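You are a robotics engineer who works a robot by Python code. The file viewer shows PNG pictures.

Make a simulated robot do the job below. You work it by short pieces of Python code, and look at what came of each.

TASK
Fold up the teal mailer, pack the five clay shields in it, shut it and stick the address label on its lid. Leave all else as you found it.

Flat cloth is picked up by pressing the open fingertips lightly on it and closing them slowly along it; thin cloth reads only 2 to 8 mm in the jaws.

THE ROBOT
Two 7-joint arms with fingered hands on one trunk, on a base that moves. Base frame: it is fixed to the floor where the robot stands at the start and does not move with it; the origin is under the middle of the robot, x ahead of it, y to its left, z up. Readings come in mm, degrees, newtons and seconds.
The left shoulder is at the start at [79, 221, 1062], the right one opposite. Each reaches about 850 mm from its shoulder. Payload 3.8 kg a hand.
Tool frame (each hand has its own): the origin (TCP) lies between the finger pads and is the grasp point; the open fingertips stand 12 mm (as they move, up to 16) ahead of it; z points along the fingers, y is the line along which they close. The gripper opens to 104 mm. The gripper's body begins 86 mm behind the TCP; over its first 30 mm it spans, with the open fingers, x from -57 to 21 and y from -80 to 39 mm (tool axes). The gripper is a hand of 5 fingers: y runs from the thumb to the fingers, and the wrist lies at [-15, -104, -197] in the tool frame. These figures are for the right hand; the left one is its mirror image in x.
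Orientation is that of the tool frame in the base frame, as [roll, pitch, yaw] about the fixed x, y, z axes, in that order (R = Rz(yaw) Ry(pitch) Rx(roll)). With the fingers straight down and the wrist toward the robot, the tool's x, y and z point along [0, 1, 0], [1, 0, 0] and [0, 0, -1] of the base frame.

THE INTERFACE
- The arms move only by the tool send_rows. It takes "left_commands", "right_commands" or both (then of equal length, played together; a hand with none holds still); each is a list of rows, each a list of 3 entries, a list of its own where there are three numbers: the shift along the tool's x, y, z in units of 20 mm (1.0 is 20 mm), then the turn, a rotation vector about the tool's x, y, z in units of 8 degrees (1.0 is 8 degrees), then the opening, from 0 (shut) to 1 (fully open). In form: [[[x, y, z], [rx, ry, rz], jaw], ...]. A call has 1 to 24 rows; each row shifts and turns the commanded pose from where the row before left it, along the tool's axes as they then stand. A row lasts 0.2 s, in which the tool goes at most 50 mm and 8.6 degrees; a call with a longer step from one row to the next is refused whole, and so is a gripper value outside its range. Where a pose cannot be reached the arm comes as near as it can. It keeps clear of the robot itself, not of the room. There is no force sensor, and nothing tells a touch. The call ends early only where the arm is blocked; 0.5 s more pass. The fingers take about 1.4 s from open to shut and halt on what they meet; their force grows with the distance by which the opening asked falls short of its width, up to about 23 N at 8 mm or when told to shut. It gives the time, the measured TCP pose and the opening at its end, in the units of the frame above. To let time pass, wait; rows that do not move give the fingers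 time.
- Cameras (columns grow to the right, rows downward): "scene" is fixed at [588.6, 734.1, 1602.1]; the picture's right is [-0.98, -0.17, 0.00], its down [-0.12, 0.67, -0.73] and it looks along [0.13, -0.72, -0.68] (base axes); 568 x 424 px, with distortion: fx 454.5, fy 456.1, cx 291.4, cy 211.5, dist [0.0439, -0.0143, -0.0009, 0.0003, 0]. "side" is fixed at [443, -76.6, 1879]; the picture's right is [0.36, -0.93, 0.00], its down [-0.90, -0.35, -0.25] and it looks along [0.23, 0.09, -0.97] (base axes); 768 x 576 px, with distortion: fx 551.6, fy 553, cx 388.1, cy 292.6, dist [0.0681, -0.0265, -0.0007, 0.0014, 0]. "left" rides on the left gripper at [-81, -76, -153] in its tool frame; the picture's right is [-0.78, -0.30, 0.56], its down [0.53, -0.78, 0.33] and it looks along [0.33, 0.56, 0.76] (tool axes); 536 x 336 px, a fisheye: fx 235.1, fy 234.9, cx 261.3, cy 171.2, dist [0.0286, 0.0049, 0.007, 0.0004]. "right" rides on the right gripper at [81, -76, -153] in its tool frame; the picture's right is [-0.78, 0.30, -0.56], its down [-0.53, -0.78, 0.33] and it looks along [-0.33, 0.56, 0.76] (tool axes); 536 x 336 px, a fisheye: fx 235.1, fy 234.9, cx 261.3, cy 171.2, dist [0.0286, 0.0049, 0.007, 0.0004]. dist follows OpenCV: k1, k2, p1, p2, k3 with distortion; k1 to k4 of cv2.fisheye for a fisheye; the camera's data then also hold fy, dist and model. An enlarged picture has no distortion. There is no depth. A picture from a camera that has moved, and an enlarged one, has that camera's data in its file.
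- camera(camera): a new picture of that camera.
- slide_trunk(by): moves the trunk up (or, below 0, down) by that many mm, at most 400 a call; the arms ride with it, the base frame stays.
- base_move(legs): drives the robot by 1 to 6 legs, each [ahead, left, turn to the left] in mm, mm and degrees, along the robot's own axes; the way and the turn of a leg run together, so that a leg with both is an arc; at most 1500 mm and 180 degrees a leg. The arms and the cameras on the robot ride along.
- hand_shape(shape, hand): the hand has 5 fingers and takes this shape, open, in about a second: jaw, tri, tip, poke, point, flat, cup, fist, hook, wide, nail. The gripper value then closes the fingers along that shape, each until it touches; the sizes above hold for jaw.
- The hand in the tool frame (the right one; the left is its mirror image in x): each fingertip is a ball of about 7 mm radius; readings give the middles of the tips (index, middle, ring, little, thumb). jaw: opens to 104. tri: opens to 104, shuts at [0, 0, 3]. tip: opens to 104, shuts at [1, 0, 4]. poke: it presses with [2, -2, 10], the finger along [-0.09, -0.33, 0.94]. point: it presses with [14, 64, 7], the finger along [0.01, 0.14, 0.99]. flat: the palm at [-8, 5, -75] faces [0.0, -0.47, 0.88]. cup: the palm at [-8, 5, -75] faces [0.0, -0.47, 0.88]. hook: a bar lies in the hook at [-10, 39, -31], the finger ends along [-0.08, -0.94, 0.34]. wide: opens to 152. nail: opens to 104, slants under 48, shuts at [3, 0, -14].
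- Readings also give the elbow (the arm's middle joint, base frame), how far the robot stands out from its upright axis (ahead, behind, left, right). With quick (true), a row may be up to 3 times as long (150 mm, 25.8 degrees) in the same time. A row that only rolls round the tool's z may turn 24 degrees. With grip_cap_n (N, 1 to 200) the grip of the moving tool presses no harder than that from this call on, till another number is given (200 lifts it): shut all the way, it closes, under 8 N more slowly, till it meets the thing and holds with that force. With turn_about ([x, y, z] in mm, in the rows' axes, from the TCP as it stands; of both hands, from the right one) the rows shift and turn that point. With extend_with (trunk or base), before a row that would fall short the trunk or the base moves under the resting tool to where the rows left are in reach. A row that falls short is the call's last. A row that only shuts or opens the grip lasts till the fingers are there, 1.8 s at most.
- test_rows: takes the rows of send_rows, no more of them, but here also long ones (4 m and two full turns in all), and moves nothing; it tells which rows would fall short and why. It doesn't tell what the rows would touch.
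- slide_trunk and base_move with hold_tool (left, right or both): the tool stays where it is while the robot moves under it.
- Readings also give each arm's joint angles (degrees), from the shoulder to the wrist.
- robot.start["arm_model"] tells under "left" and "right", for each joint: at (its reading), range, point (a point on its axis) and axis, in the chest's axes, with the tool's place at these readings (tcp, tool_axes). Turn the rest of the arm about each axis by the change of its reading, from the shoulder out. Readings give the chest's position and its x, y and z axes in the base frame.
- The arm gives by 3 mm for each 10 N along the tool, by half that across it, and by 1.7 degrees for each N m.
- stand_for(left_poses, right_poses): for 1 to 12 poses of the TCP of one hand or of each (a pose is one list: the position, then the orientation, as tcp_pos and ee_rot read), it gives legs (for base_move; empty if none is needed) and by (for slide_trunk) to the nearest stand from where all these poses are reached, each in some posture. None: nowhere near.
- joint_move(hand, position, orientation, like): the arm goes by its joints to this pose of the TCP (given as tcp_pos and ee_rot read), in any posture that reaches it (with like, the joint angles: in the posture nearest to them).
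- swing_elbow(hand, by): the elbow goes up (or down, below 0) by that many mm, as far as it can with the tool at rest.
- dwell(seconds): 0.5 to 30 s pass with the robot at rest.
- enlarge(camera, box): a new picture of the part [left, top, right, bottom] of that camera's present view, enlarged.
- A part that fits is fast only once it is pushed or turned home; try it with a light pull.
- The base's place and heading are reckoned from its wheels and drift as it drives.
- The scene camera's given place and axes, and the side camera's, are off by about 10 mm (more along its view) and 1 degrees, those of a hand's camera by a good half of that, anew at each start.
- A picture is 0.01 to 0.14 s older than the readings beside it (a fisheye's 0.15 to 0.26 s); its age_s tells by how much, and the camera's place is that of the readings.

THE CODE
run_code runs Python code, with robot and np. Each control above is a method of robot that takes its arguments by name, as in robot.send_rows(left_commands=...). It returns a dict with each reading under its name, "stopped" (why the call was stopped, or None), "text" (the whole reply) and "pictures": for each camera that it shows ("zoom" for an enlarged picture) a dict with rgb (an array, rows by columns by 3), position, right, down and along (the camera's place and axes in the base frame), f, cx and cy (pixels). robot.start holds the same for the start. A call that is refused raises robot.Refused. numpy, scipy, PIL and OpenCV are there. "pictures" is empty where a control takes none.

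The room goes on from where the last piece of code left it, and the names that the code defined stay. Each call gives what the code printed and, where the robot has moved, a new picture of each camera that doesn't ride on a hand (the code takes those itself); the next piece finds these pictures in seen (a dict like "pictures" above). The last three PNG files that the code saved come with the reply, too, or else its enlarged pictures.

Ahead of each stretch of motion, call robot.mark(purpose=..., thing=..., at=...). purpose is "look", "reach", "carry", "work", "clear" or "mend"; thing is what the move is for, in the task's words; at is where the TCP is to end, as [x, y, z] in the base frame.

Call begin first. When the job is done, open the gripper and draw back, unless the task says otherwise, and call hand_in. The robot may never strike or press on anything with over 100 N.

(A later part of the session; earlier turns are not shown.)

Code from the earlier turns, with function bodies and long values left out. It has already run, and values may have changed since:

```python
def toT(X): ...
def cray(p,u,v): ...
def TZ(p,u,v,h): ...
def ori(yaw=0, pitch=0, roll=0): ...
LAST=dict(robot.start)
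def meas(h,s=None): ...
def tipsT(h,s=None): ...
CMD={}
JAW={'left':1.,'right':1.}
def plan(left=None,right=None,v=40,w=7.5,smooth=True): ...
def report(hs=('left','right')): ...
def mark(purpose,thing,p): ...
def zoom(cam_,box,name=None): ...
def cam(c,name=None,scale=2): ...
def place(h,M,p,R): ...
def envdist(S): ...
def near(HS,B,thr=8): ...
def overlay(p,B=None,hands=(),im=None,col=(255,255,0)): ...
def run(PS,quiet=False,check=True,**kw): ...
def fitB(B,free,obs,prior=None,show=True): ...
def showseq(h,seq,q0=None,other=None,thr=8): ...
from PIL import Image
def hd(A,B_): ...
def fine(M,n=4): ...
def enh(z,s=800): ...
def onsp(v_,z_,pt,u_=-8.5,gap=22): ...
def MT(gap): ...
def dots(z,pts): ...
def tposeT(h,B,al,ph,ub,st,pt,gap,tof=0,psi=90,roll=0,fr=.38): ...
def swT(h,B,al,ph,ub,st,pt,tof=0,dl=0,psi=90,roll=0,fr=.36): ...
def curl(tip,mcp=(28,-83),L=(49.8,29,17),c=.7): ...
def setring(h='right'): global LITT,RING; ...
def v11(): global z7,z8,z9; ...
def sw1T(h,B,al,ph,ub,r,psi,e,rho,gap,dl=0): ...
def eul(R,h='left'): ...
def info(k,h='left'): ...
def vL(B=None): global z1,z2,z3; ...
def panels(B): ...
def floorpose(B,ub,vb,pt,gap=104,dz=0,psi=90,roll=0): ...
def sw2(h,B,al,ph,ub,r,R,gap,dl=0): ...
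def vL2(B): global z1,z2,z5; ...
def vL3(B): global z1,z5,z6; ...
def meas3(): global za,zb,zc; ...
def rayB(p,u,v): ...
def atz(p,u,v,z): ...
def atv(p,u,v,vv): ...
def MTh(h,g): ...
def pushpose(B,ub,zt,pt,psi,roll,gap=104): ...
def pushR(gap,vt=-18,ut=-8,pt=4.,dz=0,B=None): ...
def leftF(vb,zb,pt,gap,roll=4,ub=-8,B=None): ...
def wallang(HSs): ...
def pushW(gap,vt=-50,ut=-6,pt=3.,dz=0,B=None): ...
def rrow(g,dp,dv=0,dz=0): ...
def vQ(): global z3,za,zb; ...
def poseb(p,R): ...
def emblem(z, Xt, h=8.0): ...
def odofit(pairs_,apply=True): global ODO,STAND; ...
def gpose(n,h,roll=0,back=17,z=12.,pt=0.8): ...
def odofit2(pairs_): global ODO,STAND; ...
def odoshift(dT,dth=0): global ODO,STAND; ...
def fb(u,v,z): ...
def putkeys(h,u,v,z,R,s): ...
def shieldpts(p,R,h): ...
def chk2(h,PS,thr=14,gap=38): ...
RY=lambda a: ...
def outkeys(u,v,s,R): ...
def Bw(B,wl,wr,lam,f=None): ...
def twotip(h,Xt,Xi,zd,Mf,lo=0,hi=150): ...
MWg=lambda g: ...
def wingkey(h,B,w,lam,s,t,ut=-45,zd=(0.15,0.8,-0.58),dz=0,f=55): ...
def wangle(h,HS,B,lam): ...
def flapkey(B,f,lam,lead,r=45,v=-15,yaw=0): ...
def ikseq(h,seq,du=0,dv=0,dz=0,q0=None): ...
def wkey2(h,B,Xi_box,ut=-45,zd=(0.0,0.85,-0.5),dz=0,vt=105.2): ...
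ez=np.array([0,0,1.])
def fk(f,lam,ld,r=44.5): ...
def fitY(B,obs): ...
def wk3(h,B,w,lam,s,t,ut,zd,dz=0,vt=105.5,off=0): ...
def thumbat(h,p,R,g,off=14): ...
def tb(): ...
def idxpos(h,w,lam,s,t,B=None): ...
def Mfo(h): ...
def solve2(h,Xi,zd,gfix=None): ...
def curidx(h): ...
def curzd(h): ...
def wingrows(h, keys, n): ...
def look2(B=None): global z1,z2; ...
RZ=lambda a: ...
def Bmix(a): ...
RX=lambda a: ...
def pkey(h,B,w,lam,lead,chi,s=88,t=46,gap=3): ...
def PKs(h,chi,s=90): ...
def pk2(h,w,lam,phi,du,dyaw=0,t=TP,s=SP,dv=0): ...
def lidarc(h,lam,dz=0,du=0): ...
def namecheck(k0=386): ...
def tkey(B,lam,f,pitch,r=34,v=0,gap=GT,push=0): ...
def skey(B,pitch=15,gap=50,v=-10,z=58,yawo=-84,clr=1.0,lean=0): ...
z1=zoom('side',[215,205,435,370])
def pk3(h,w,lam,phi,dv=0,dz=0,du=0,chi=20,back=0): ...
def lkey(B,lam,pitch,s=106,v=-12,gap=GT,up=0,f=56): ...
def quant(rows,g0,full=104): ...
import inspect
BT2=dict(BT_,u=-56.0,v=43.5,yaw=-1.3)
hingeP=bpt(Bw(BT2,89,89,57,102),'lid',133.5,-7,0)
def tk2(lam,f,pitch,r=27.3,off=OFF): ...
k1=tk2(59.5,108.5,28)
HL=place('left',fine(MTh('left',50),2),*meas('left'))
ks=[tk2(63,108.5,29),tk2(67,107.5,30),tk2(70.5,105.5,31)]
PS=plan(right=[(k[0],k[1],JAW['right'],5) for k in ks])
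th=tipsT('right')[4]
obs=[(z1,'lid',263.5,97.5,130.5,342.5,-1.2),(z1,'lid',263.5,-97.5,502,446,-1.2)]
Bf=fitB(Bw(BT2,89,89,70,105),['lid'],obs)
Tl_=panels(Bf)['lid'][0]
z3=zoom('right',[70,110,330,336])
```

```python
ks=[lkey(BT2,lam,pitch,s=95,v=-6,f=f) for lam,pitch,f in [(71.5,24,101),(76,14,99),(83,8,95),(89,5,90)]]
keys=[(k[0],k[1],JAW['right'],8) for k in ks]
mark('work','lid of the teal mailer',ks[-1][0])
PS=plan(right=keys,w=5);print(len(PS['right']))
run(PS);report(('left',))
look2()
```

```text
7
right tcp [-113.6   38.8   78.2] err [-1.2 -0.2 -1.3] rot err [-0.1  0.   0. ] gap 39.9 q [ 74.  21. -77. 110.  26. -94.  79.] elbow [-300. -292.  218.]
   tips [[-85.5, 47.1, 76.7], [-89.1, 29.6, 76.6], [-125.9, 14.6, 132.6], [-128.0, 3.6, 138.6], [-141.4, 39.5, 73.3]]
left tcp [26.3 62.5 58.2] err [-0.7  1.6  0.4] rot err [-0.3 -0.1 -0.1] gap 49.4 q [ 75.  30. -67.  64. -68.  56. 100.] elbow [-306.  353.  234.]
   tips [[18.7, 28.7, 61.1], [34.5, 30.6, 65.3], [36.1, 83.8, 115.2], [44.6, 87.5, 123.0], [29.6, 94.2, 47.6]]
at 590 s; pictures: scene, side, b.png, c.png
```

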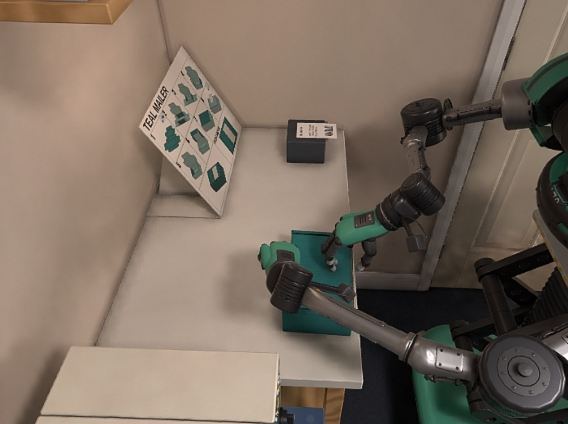

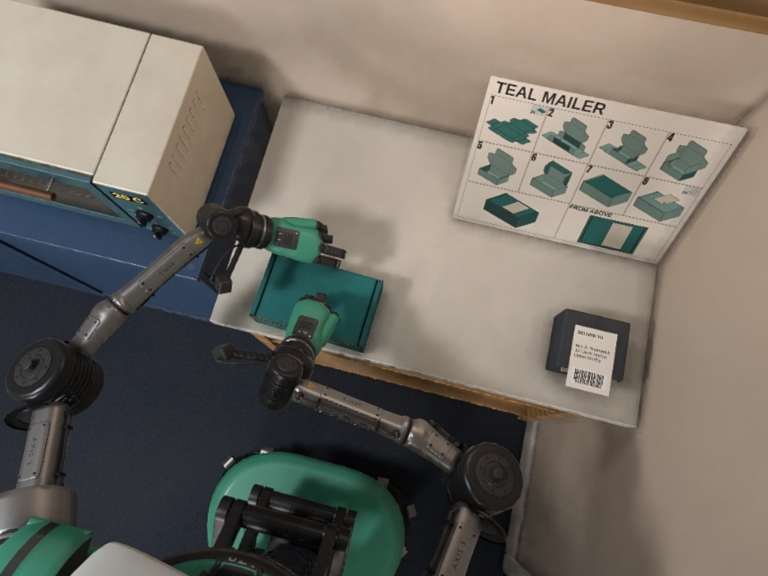

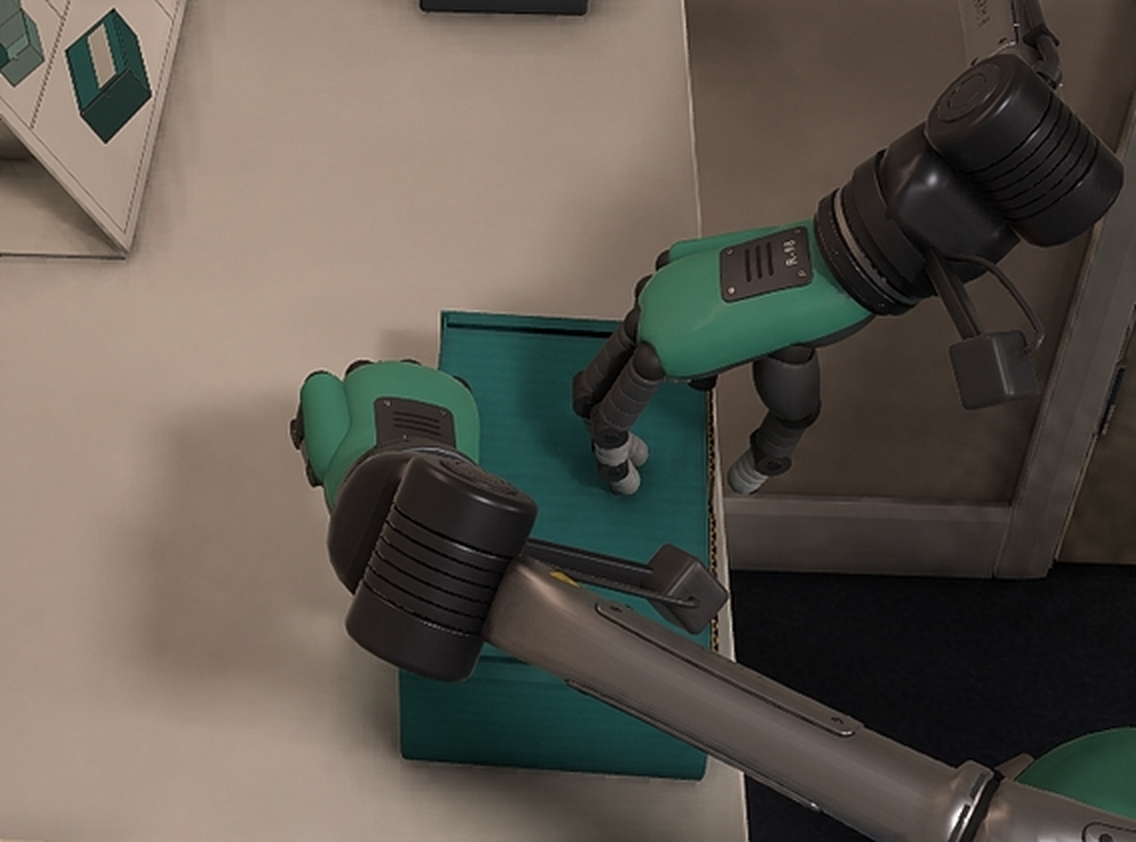

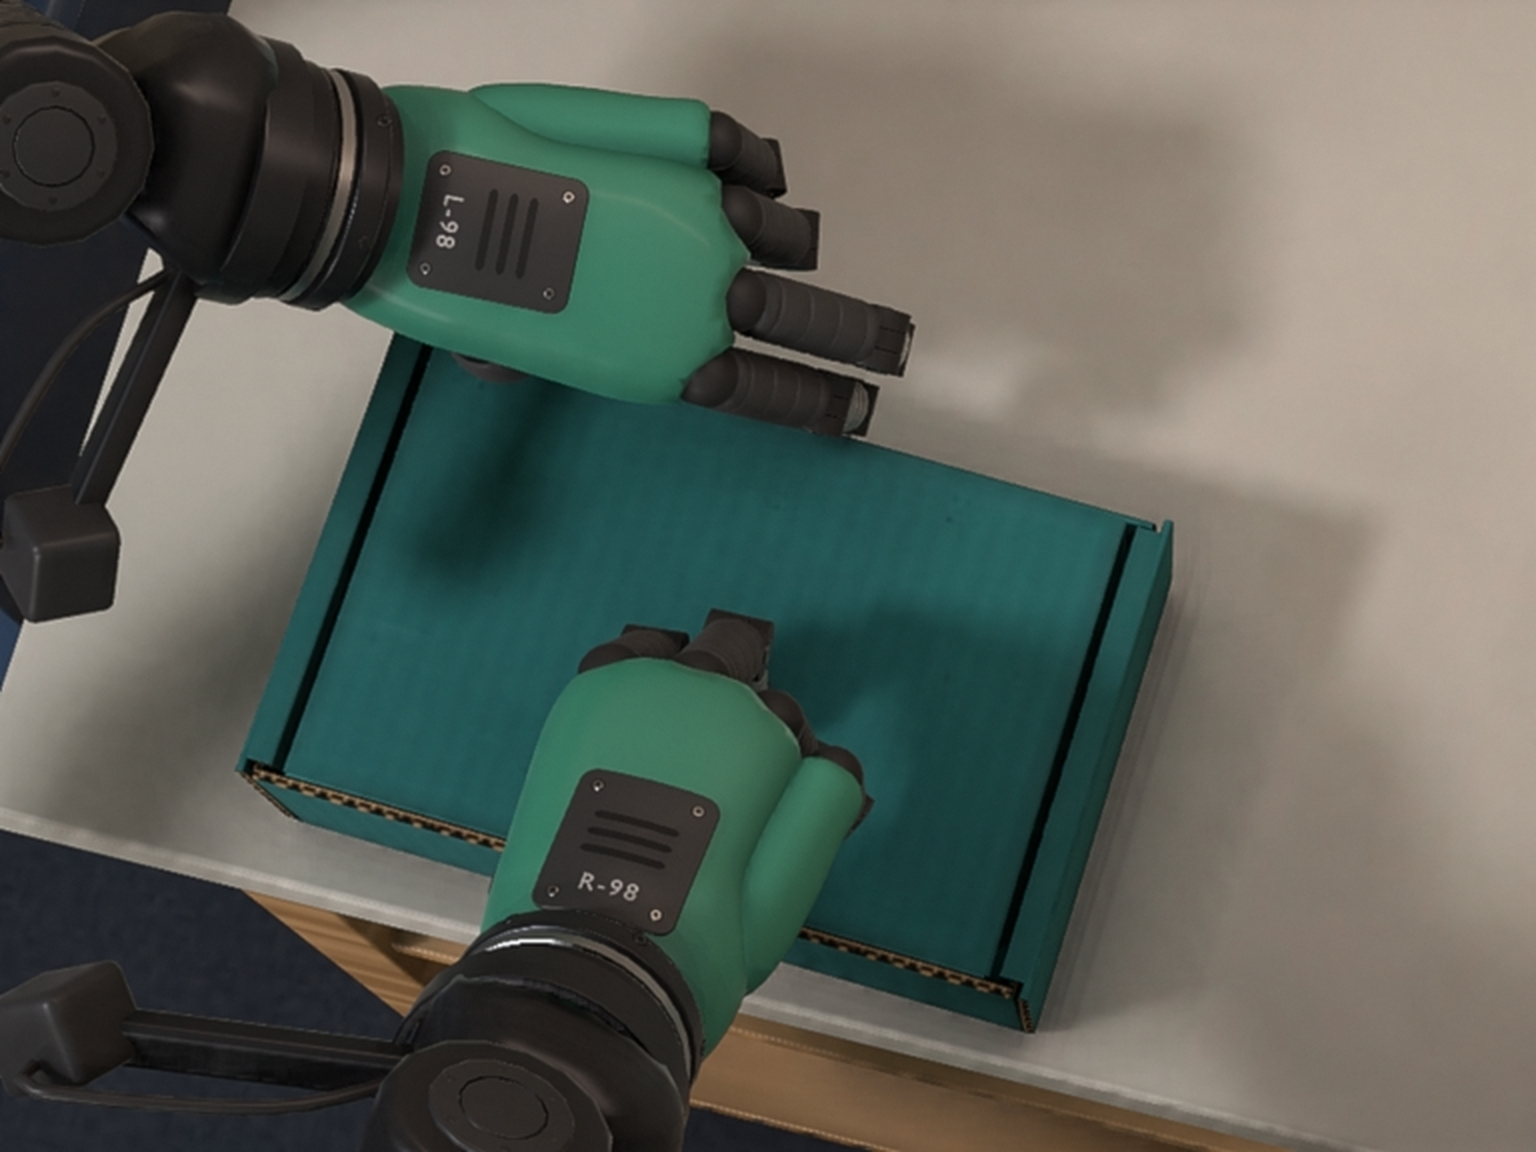

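```python
print(LAST['text'].split('\n')[-6:])
pr=cam('right');print(pr.get('age_s'))
z3=zoom('right',[100,110,360,336]);Image.fromarray(z3['rgb']).resize((z3['rgb'].shape[1]*2,z3['rgb'].shape[0]*2),Image.LANCZOS).save('a.png')
pl=cam('left');Image.fromarray(pl['rgb']).resize((1072,672),Image.LANCZOS).save('b.png')
zc=zoom('side',[450,65,750,270]);Image.fromarray(zc['rgb']).resize((zc['rgb'].shape[1]*2,zc['rgb'].shape[0]*2),Image.LANCZOS).save('c.png')
```

```text
["right joints allow a turn about the tool's z of: [100.0, -230.0]", 'trunk travel left (down, up): [-211.0, 245.0]', 'robot x, y, heading: [95.1, 18.1, 7.2]', 'stands out: [680.0, 379.0, 420.0, 358.0]', 'chest position: [109.5, 21.9, 1137.2]', 'chest axes: [[0.9803, 0.1193, -0.1577], [-0.1208, 0.9927, 0.0], [0.1565, 0.0191, 0.9875]]']
0.262
at 590 s; pictures: a.png, b.png, c.png
```

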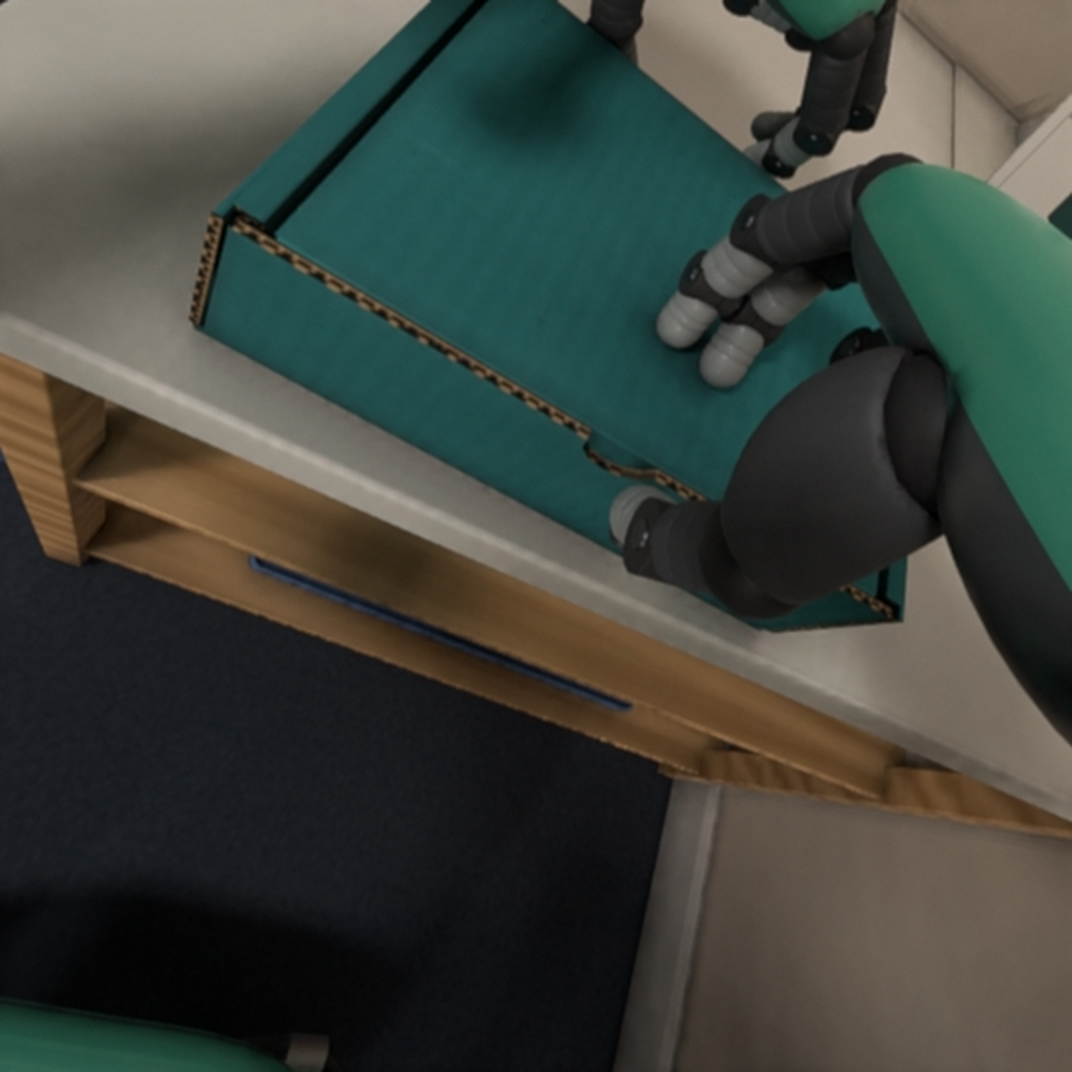

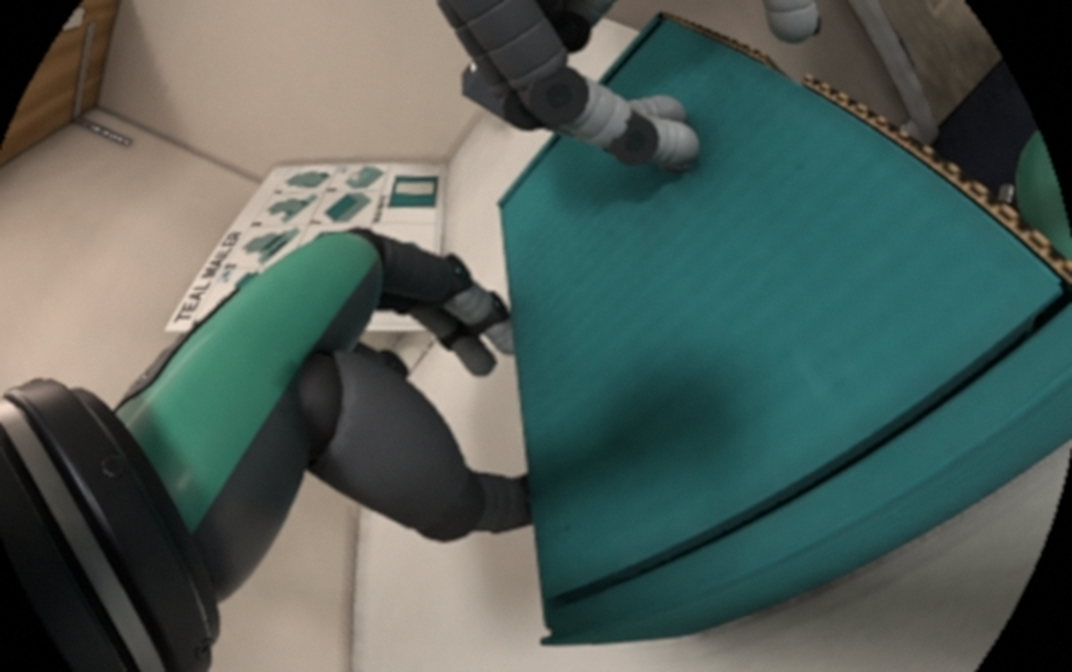

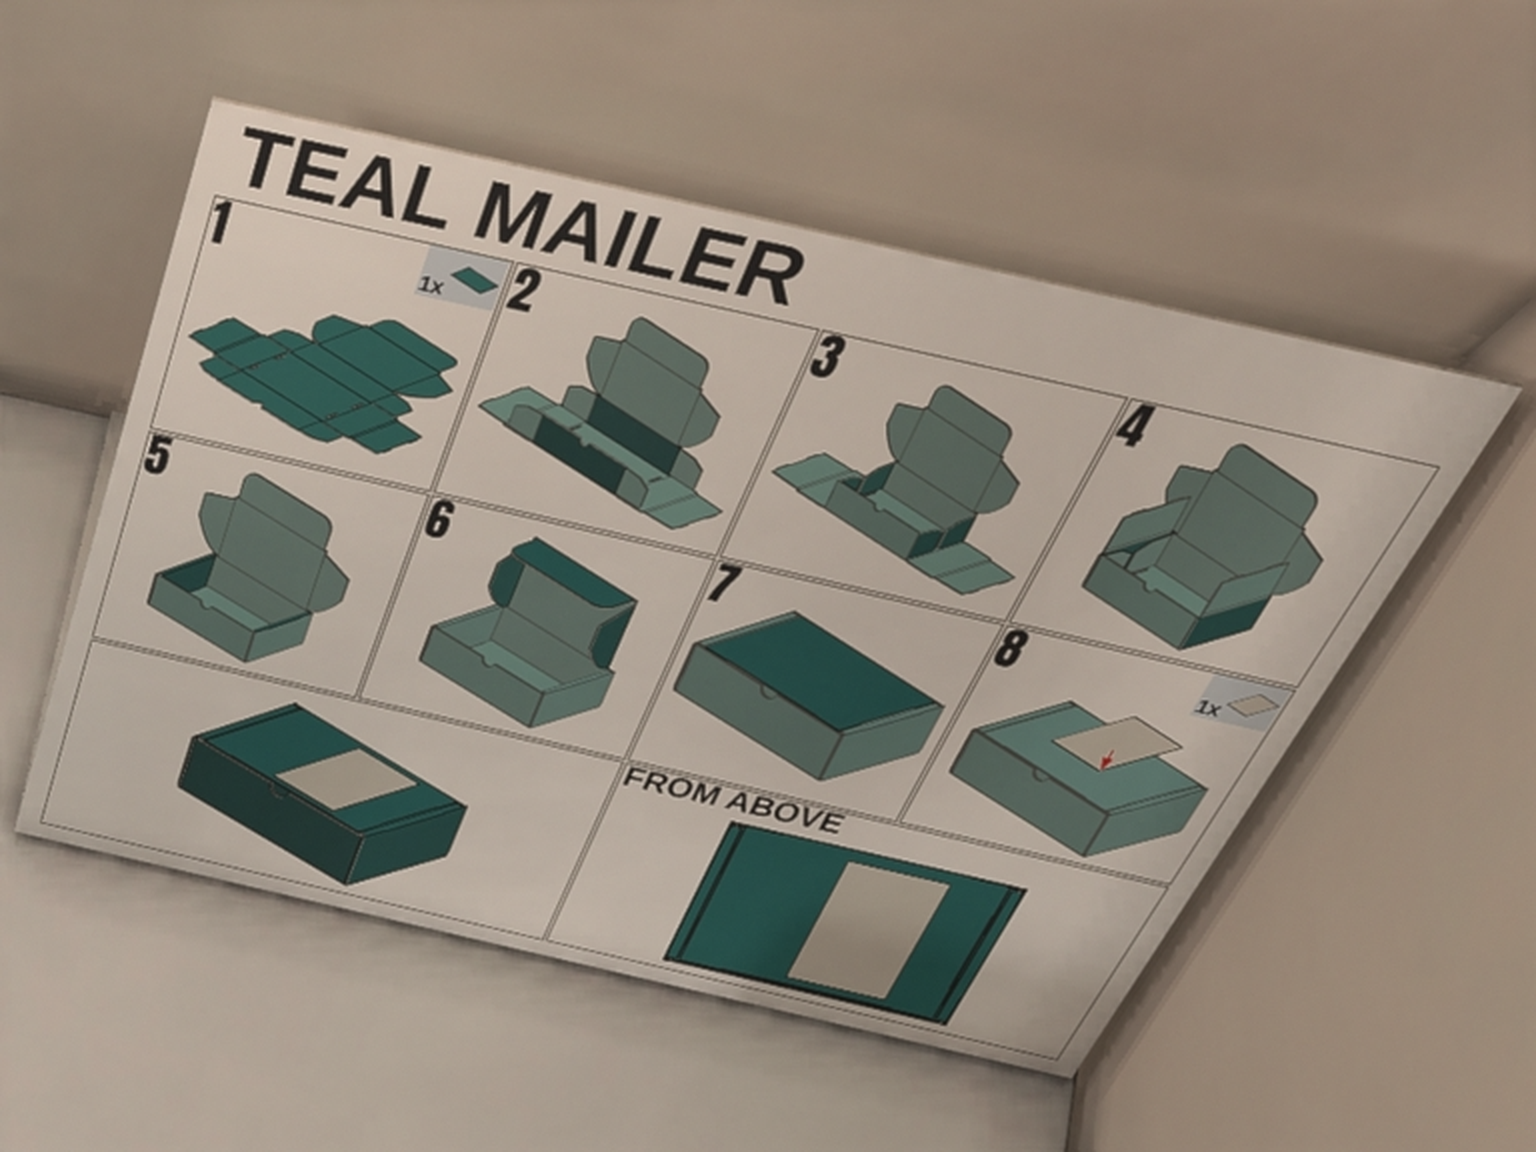

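```python
p0,R0=CMD['right']
mark('work','lid of the teal mailer',p0-3.5*ez)
run(plan(right=[(p0-3.5*ez,R0,JAW['right'],2)]))
print(LAST['text'].split('\n')[-2:])
mark('clear','lid of the teal mailer',p0+16*ez)
run(plan(right=[(p0+16*ez,R0,JAW['right'],7)]))
look2()
z3=zoom('right',[100,110,360,336]);Image.fromarray(z3['rgb']).resize((z3['rgb'].shape[1]*2,z3['rgb'].shape[0]*2),Image.LANCZOS).save('a.png')
```

```text
right tcp [-114.1   39.3   76. ] err [-1.7  0.4 -0. ] rot err [-0.1 -0.1  0.1] gap 40.2 q [ 73.  22. -77. 110.  26. -94.  79.] elbow [-303. -293.  217.]
   tips [[-86.6, 47.5, 74.1], [-87.3, 30.6, 74.2], [-126.5, 15.2, 130.4], [-128.6, 4.1, 136.4], [-141.9, 40.0, 71.0]]
['chest position: [109.7, 22.1, 1137.2]', 'chest axes: [[0.9802, 0.1194, -0.1579], [-0.1209, 0.9927, -0.0002], [0.1567, 0.0192, 0.9875]]']
right tcp [-114.1   39.    95.5] err [-1.6  0.  -0. ] rot err [-0.1  0.   0.1] gap 39.8 q [ 74.  21. -75. 111.  28. -96.  78.] elbow [-300. -289.  221.]
   tips [[-86.5, 47.1, 93.6], [-88.5, 30.0, 94.1], [-126.4, 14.9, 149.9], [-128.4, 3.8, 155.9], [-141.8, 39.7, 90.6]]
at 592 s; pictures: scene, side, b.png, c.png, a.png
```

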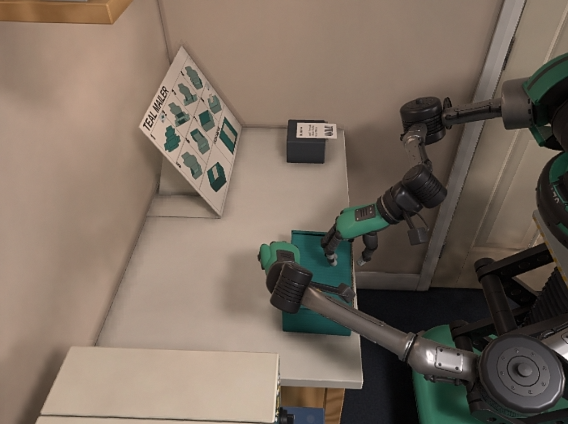

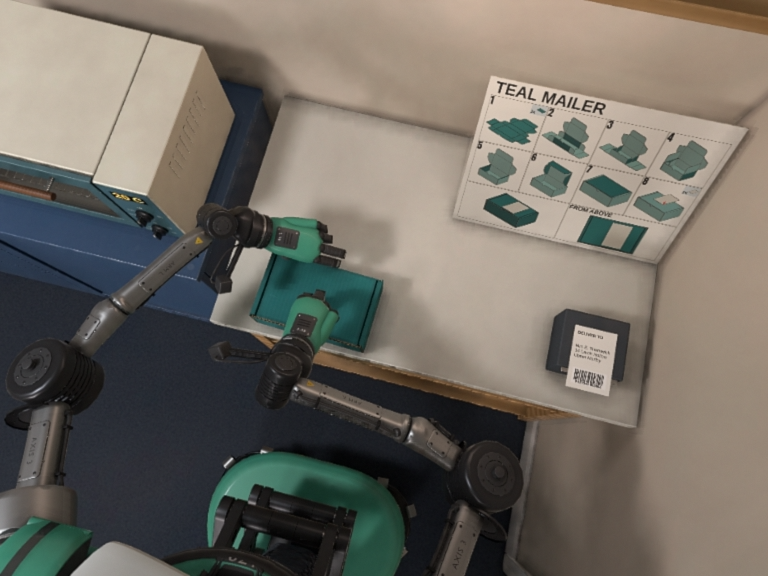

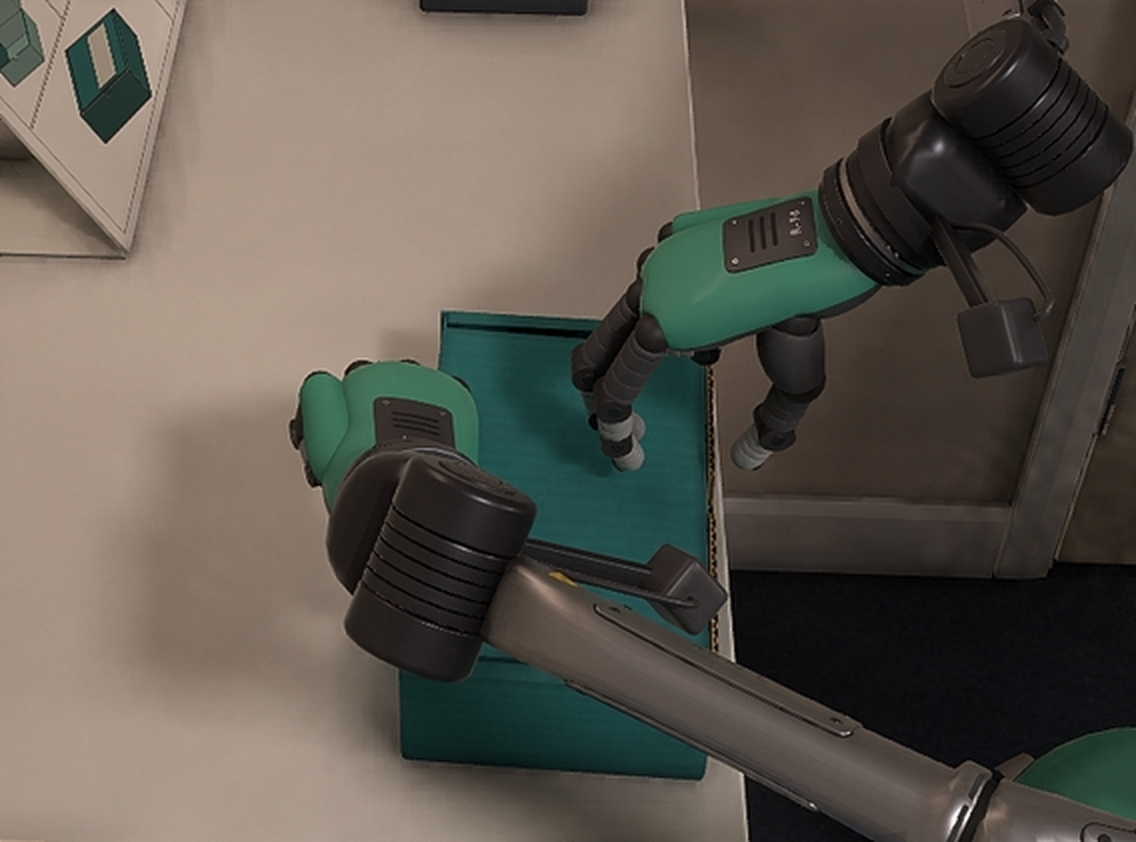

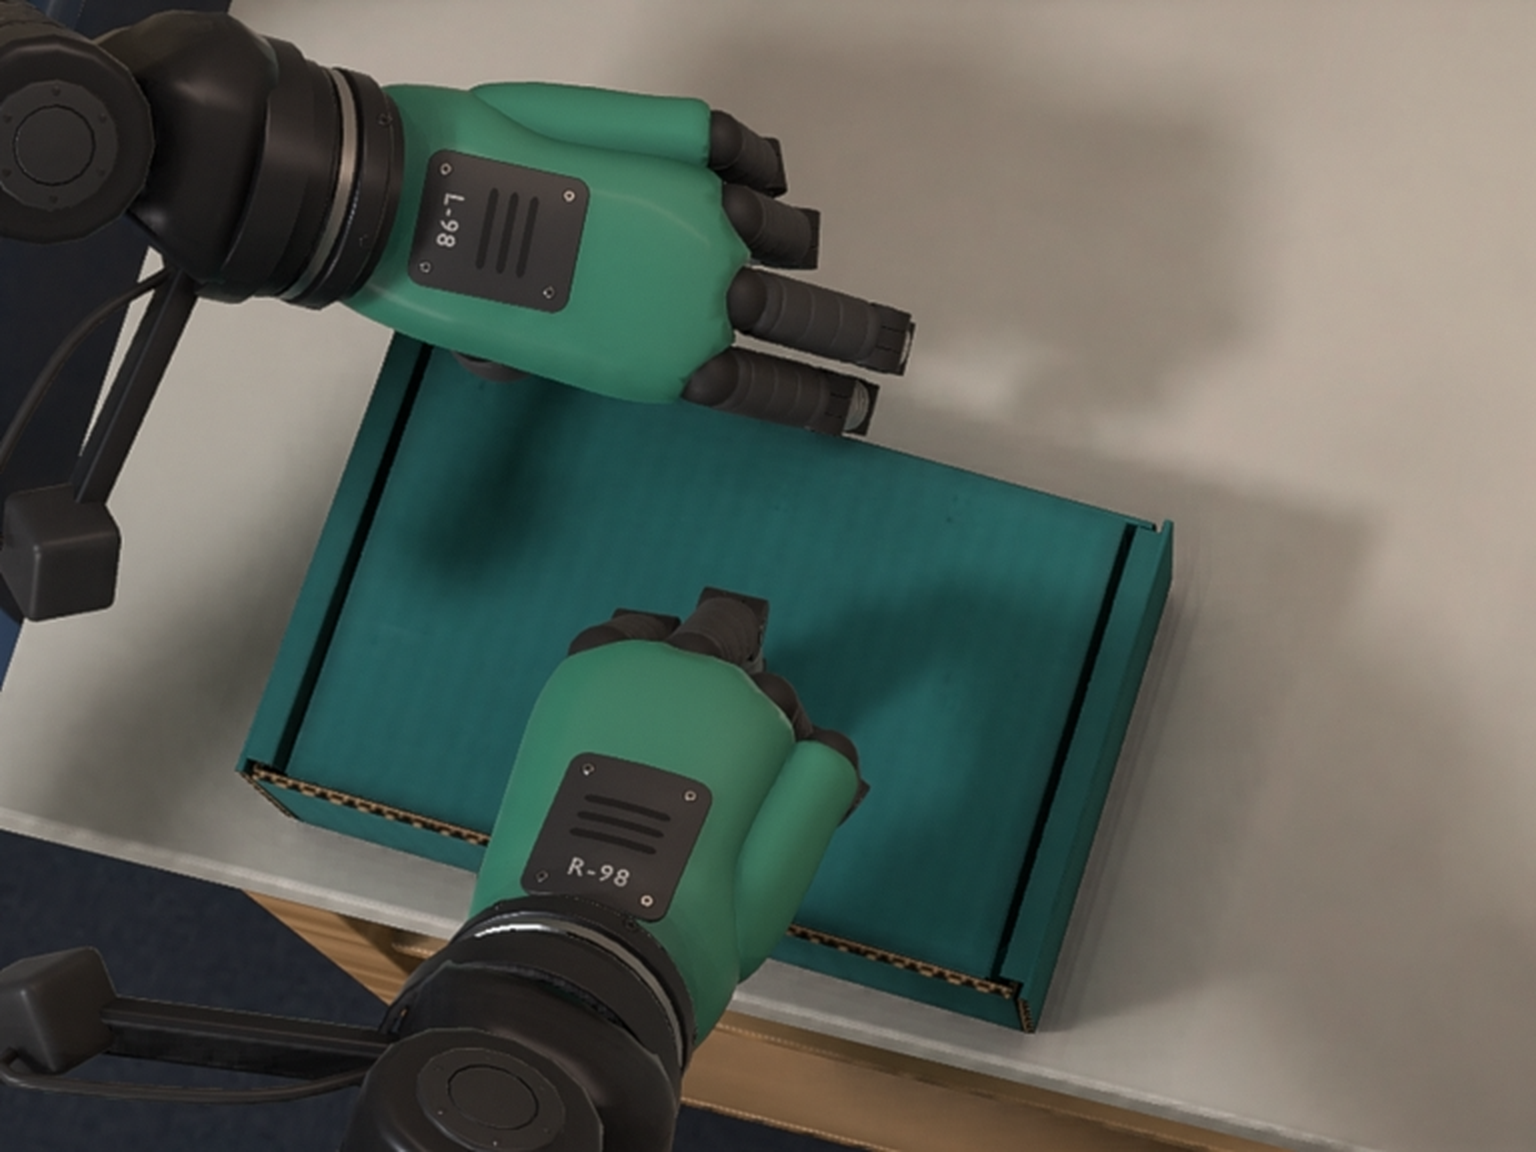

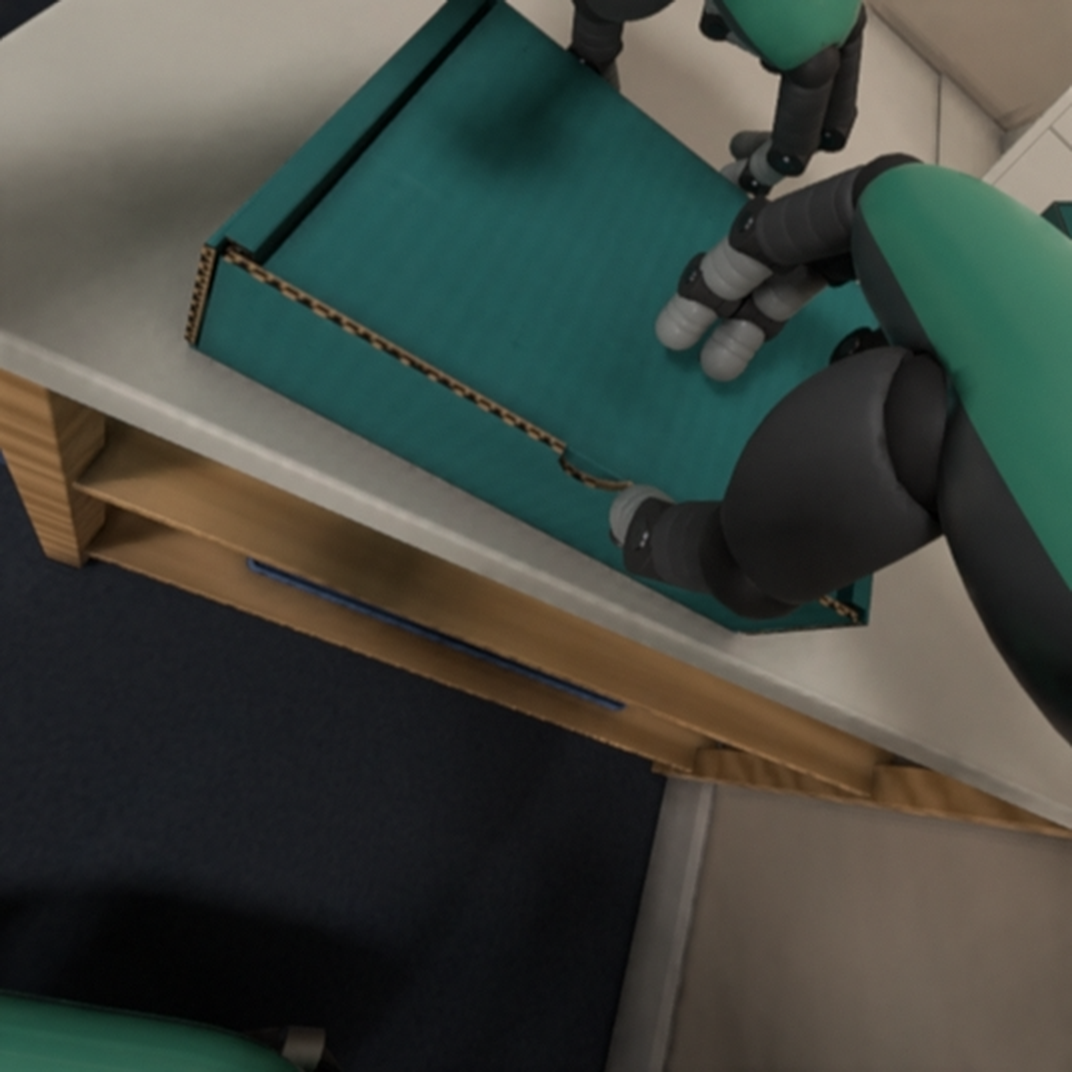

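```python
za=zoom('side',[540,300,645,405]);Image.fromarray(za['rgb']).resize((za['rgb'].shape[1]*2,za['rgb'].shape[0]*2),Image.LANCZOS).save('a.png')
zb=zoom('scene',[278,110,348,170]);Image.fromarray(zb['rgb']).resize((zb['rgb'].shape[1]*2,zb['rgb'].shape[0]*2),Image.LANCZOS).save('b.png')
print(za['rgb'].shape,zb['rgb'].shape)
obs=[(z1,'outR',68,-176.5,585.5,260.5,-1.2),(z1,'outL',-68,176.5,118.5,385,-1.2),(z1,'outR',-68,-108,518,515,-1.2)]
BOX=fitB(Bw(BT2,89,89,91,90),['u','v','yaw'],obs)
Image.fromarray(overlay(z1,BOX)).resize((1536,1152),Image.LANCZOS).save('c.png')
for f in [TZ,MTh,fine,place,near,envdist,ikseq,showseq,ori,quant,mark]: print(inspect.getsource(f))
```

```text
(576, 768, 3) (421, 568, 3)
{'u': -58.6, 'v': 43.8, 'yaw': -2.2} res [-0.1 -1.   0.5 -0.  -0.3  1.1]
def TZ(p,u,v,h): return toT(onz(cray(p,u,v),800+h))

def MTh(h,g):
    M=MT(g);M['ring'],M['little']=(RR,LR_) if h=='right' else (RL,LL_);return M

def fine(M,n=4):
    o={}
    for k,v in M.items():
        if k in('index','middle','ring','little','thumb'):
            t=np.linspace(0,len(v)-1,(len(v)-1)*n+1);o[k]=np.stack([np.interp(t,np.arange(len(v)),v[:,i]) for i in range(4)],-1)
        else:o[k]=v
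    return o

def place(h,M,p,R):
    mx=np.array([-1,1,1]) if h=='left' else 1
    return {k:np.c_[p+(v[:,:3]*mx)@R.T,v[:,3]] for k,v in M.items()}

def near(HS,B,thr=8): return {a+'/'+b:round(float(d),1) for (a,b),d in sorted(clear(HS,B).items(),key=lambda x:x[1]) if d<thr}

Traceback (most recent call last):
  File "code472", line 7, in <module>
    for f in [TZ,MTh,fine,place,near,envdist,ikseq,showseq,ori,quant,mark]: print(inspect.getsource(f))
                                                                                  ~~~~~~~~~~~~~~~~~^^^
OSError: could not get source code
at 592 s; pictures: a.png, b.png, c.png
```

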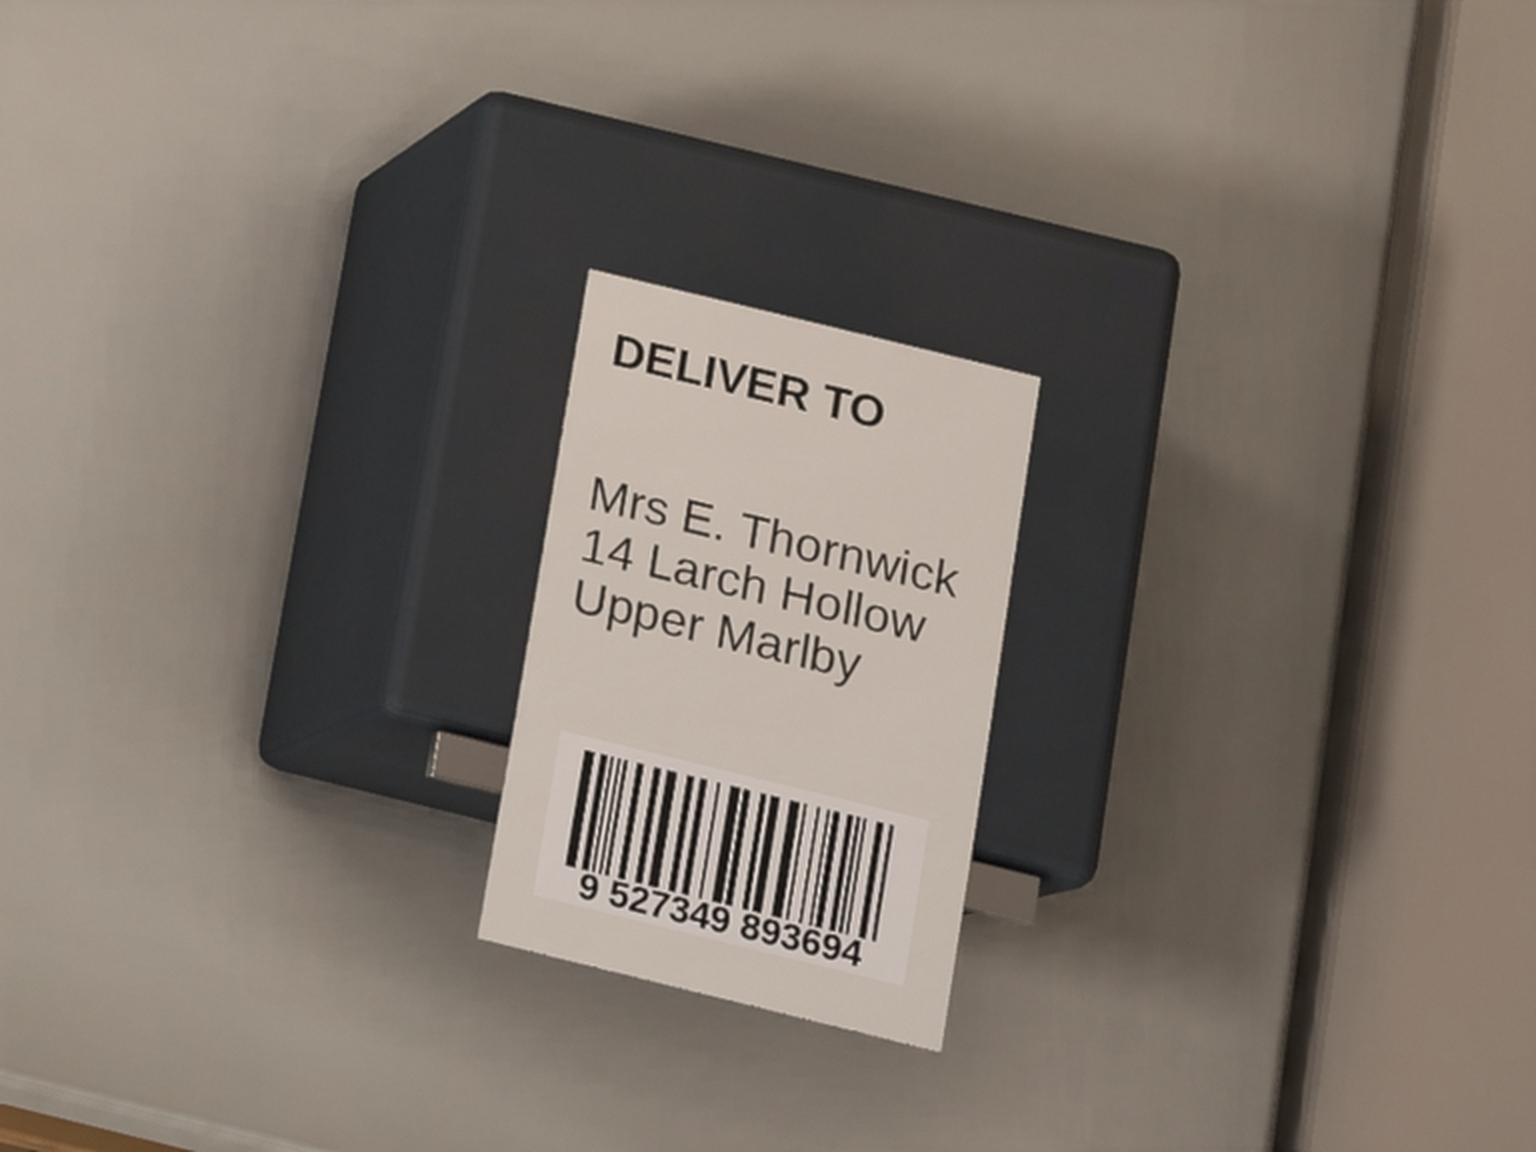

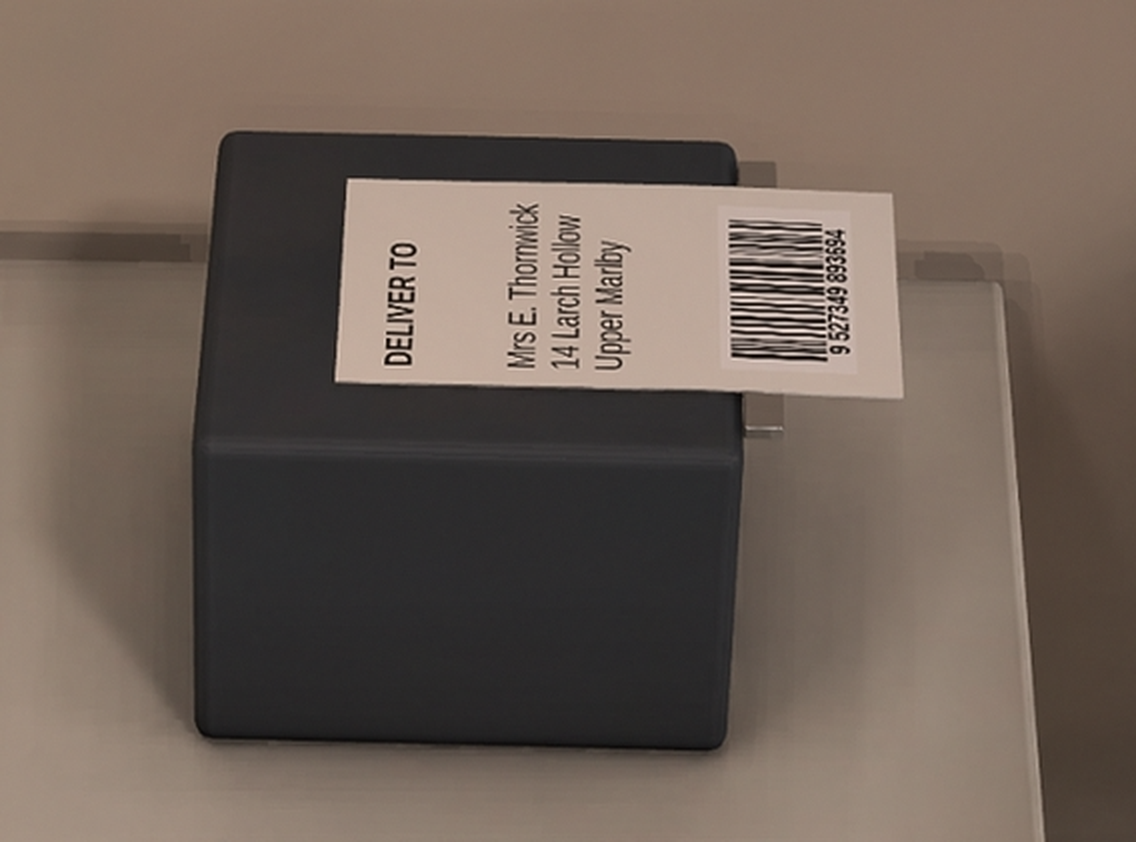

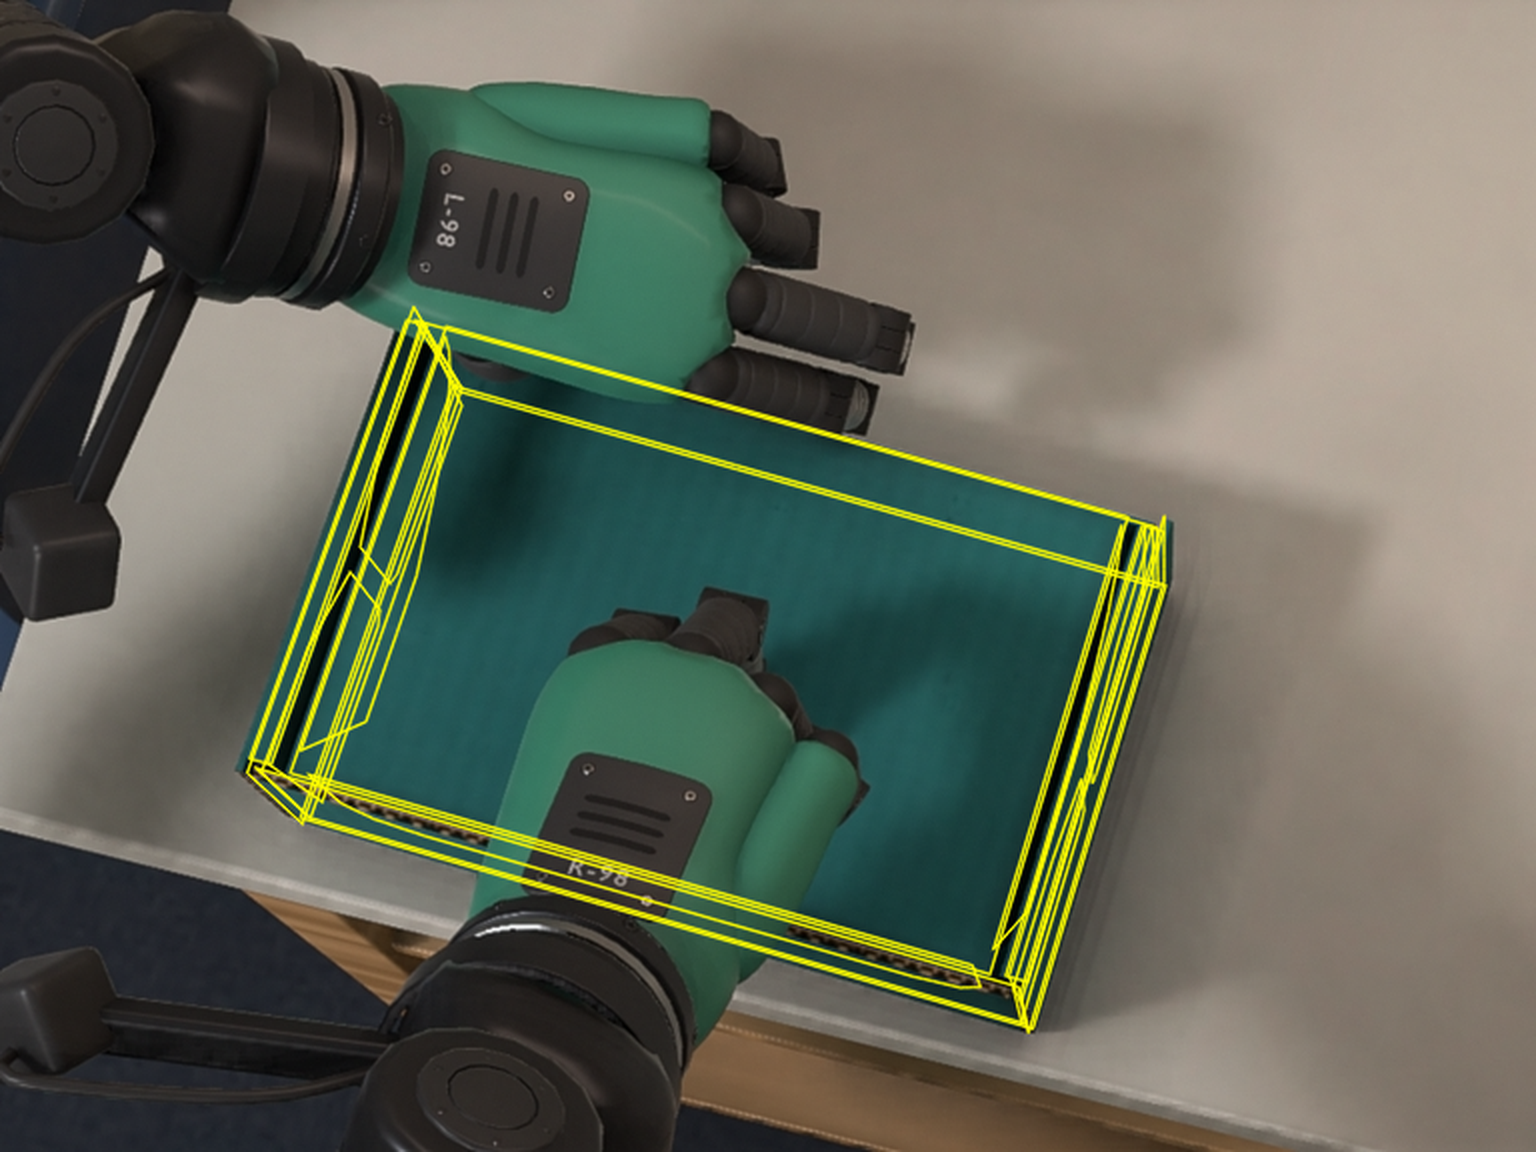

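```python
def tri2(obs):
    A=np.zeros((3,3));b=np.zeros(3);rs=[]
    for p,u,v in obs:
        o,d=cray(p,u,v);d=d/np.linalg.norm(d);M_=np.eye(3)-np.outer(d,d);A+=M_;b+=M_@o;rs.append((o,M_))
    X=np.linalg.solve(A,b);return toT(X),[round(float(np.linalg.norm(M_@(X-o))),1) for o,M_ in rs]
pairs={'FL':((589,268),(335,381)),'FR':((1041,377),(347,179)),'NR':((941,1052),(891,193)),'NL':((478,938),(903,398)),'barNL':((433,778),(783,427)),'barFL':((441,731),(745,427)),'barNR':((1033,924),(776,162)),'barFR':((1040,876),(738,160))}
LAB={}
for k,(a_,b_) in pairs.items():
    X,r_=tri2([(za,a_[0]/2-.25,a_[1]/2-.25),(zb,b_[0]/2-.25,b_[1]/2-.25)]);LAB[k]=X;print(k,X.round(1),r_)
print(np.linalg.norm(LAB['FL']-LAB['NL']),np.linalg.norm(LAB['FL']-LAB['FR']),np.degrees(np.arctan2(*((LAB['FL']+LAB['FR']-LAB['NL']-LAB['NR'])[[1,0]]))))
```

```text
FL [   5.6 -433.4   75. ] [0.2, 0.2]
FR [   5.8 -510.1   74.4] [0.3, 0.3]
NR [-108.5 -509.9   73.9] [0.5, 0.5]
NL [-108.6 -433.6   74. ] [0.4, 0.4]
barNL [ -84.5 -422.2   74. ] [0.5, 0.5]
barFL [ -76.7 -422.2   73.8] [0.3, 0.3]
barNR [ -84.5 -521.7   73.6] [0.3, 0.3]
barFR [ -76.5 -521.6   73.9] [0.4, 0.4]
114.27867903393634 76.72905197647974 -0.004633988413135366
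at 592 s; pictures: none, as the robot has not moved
```

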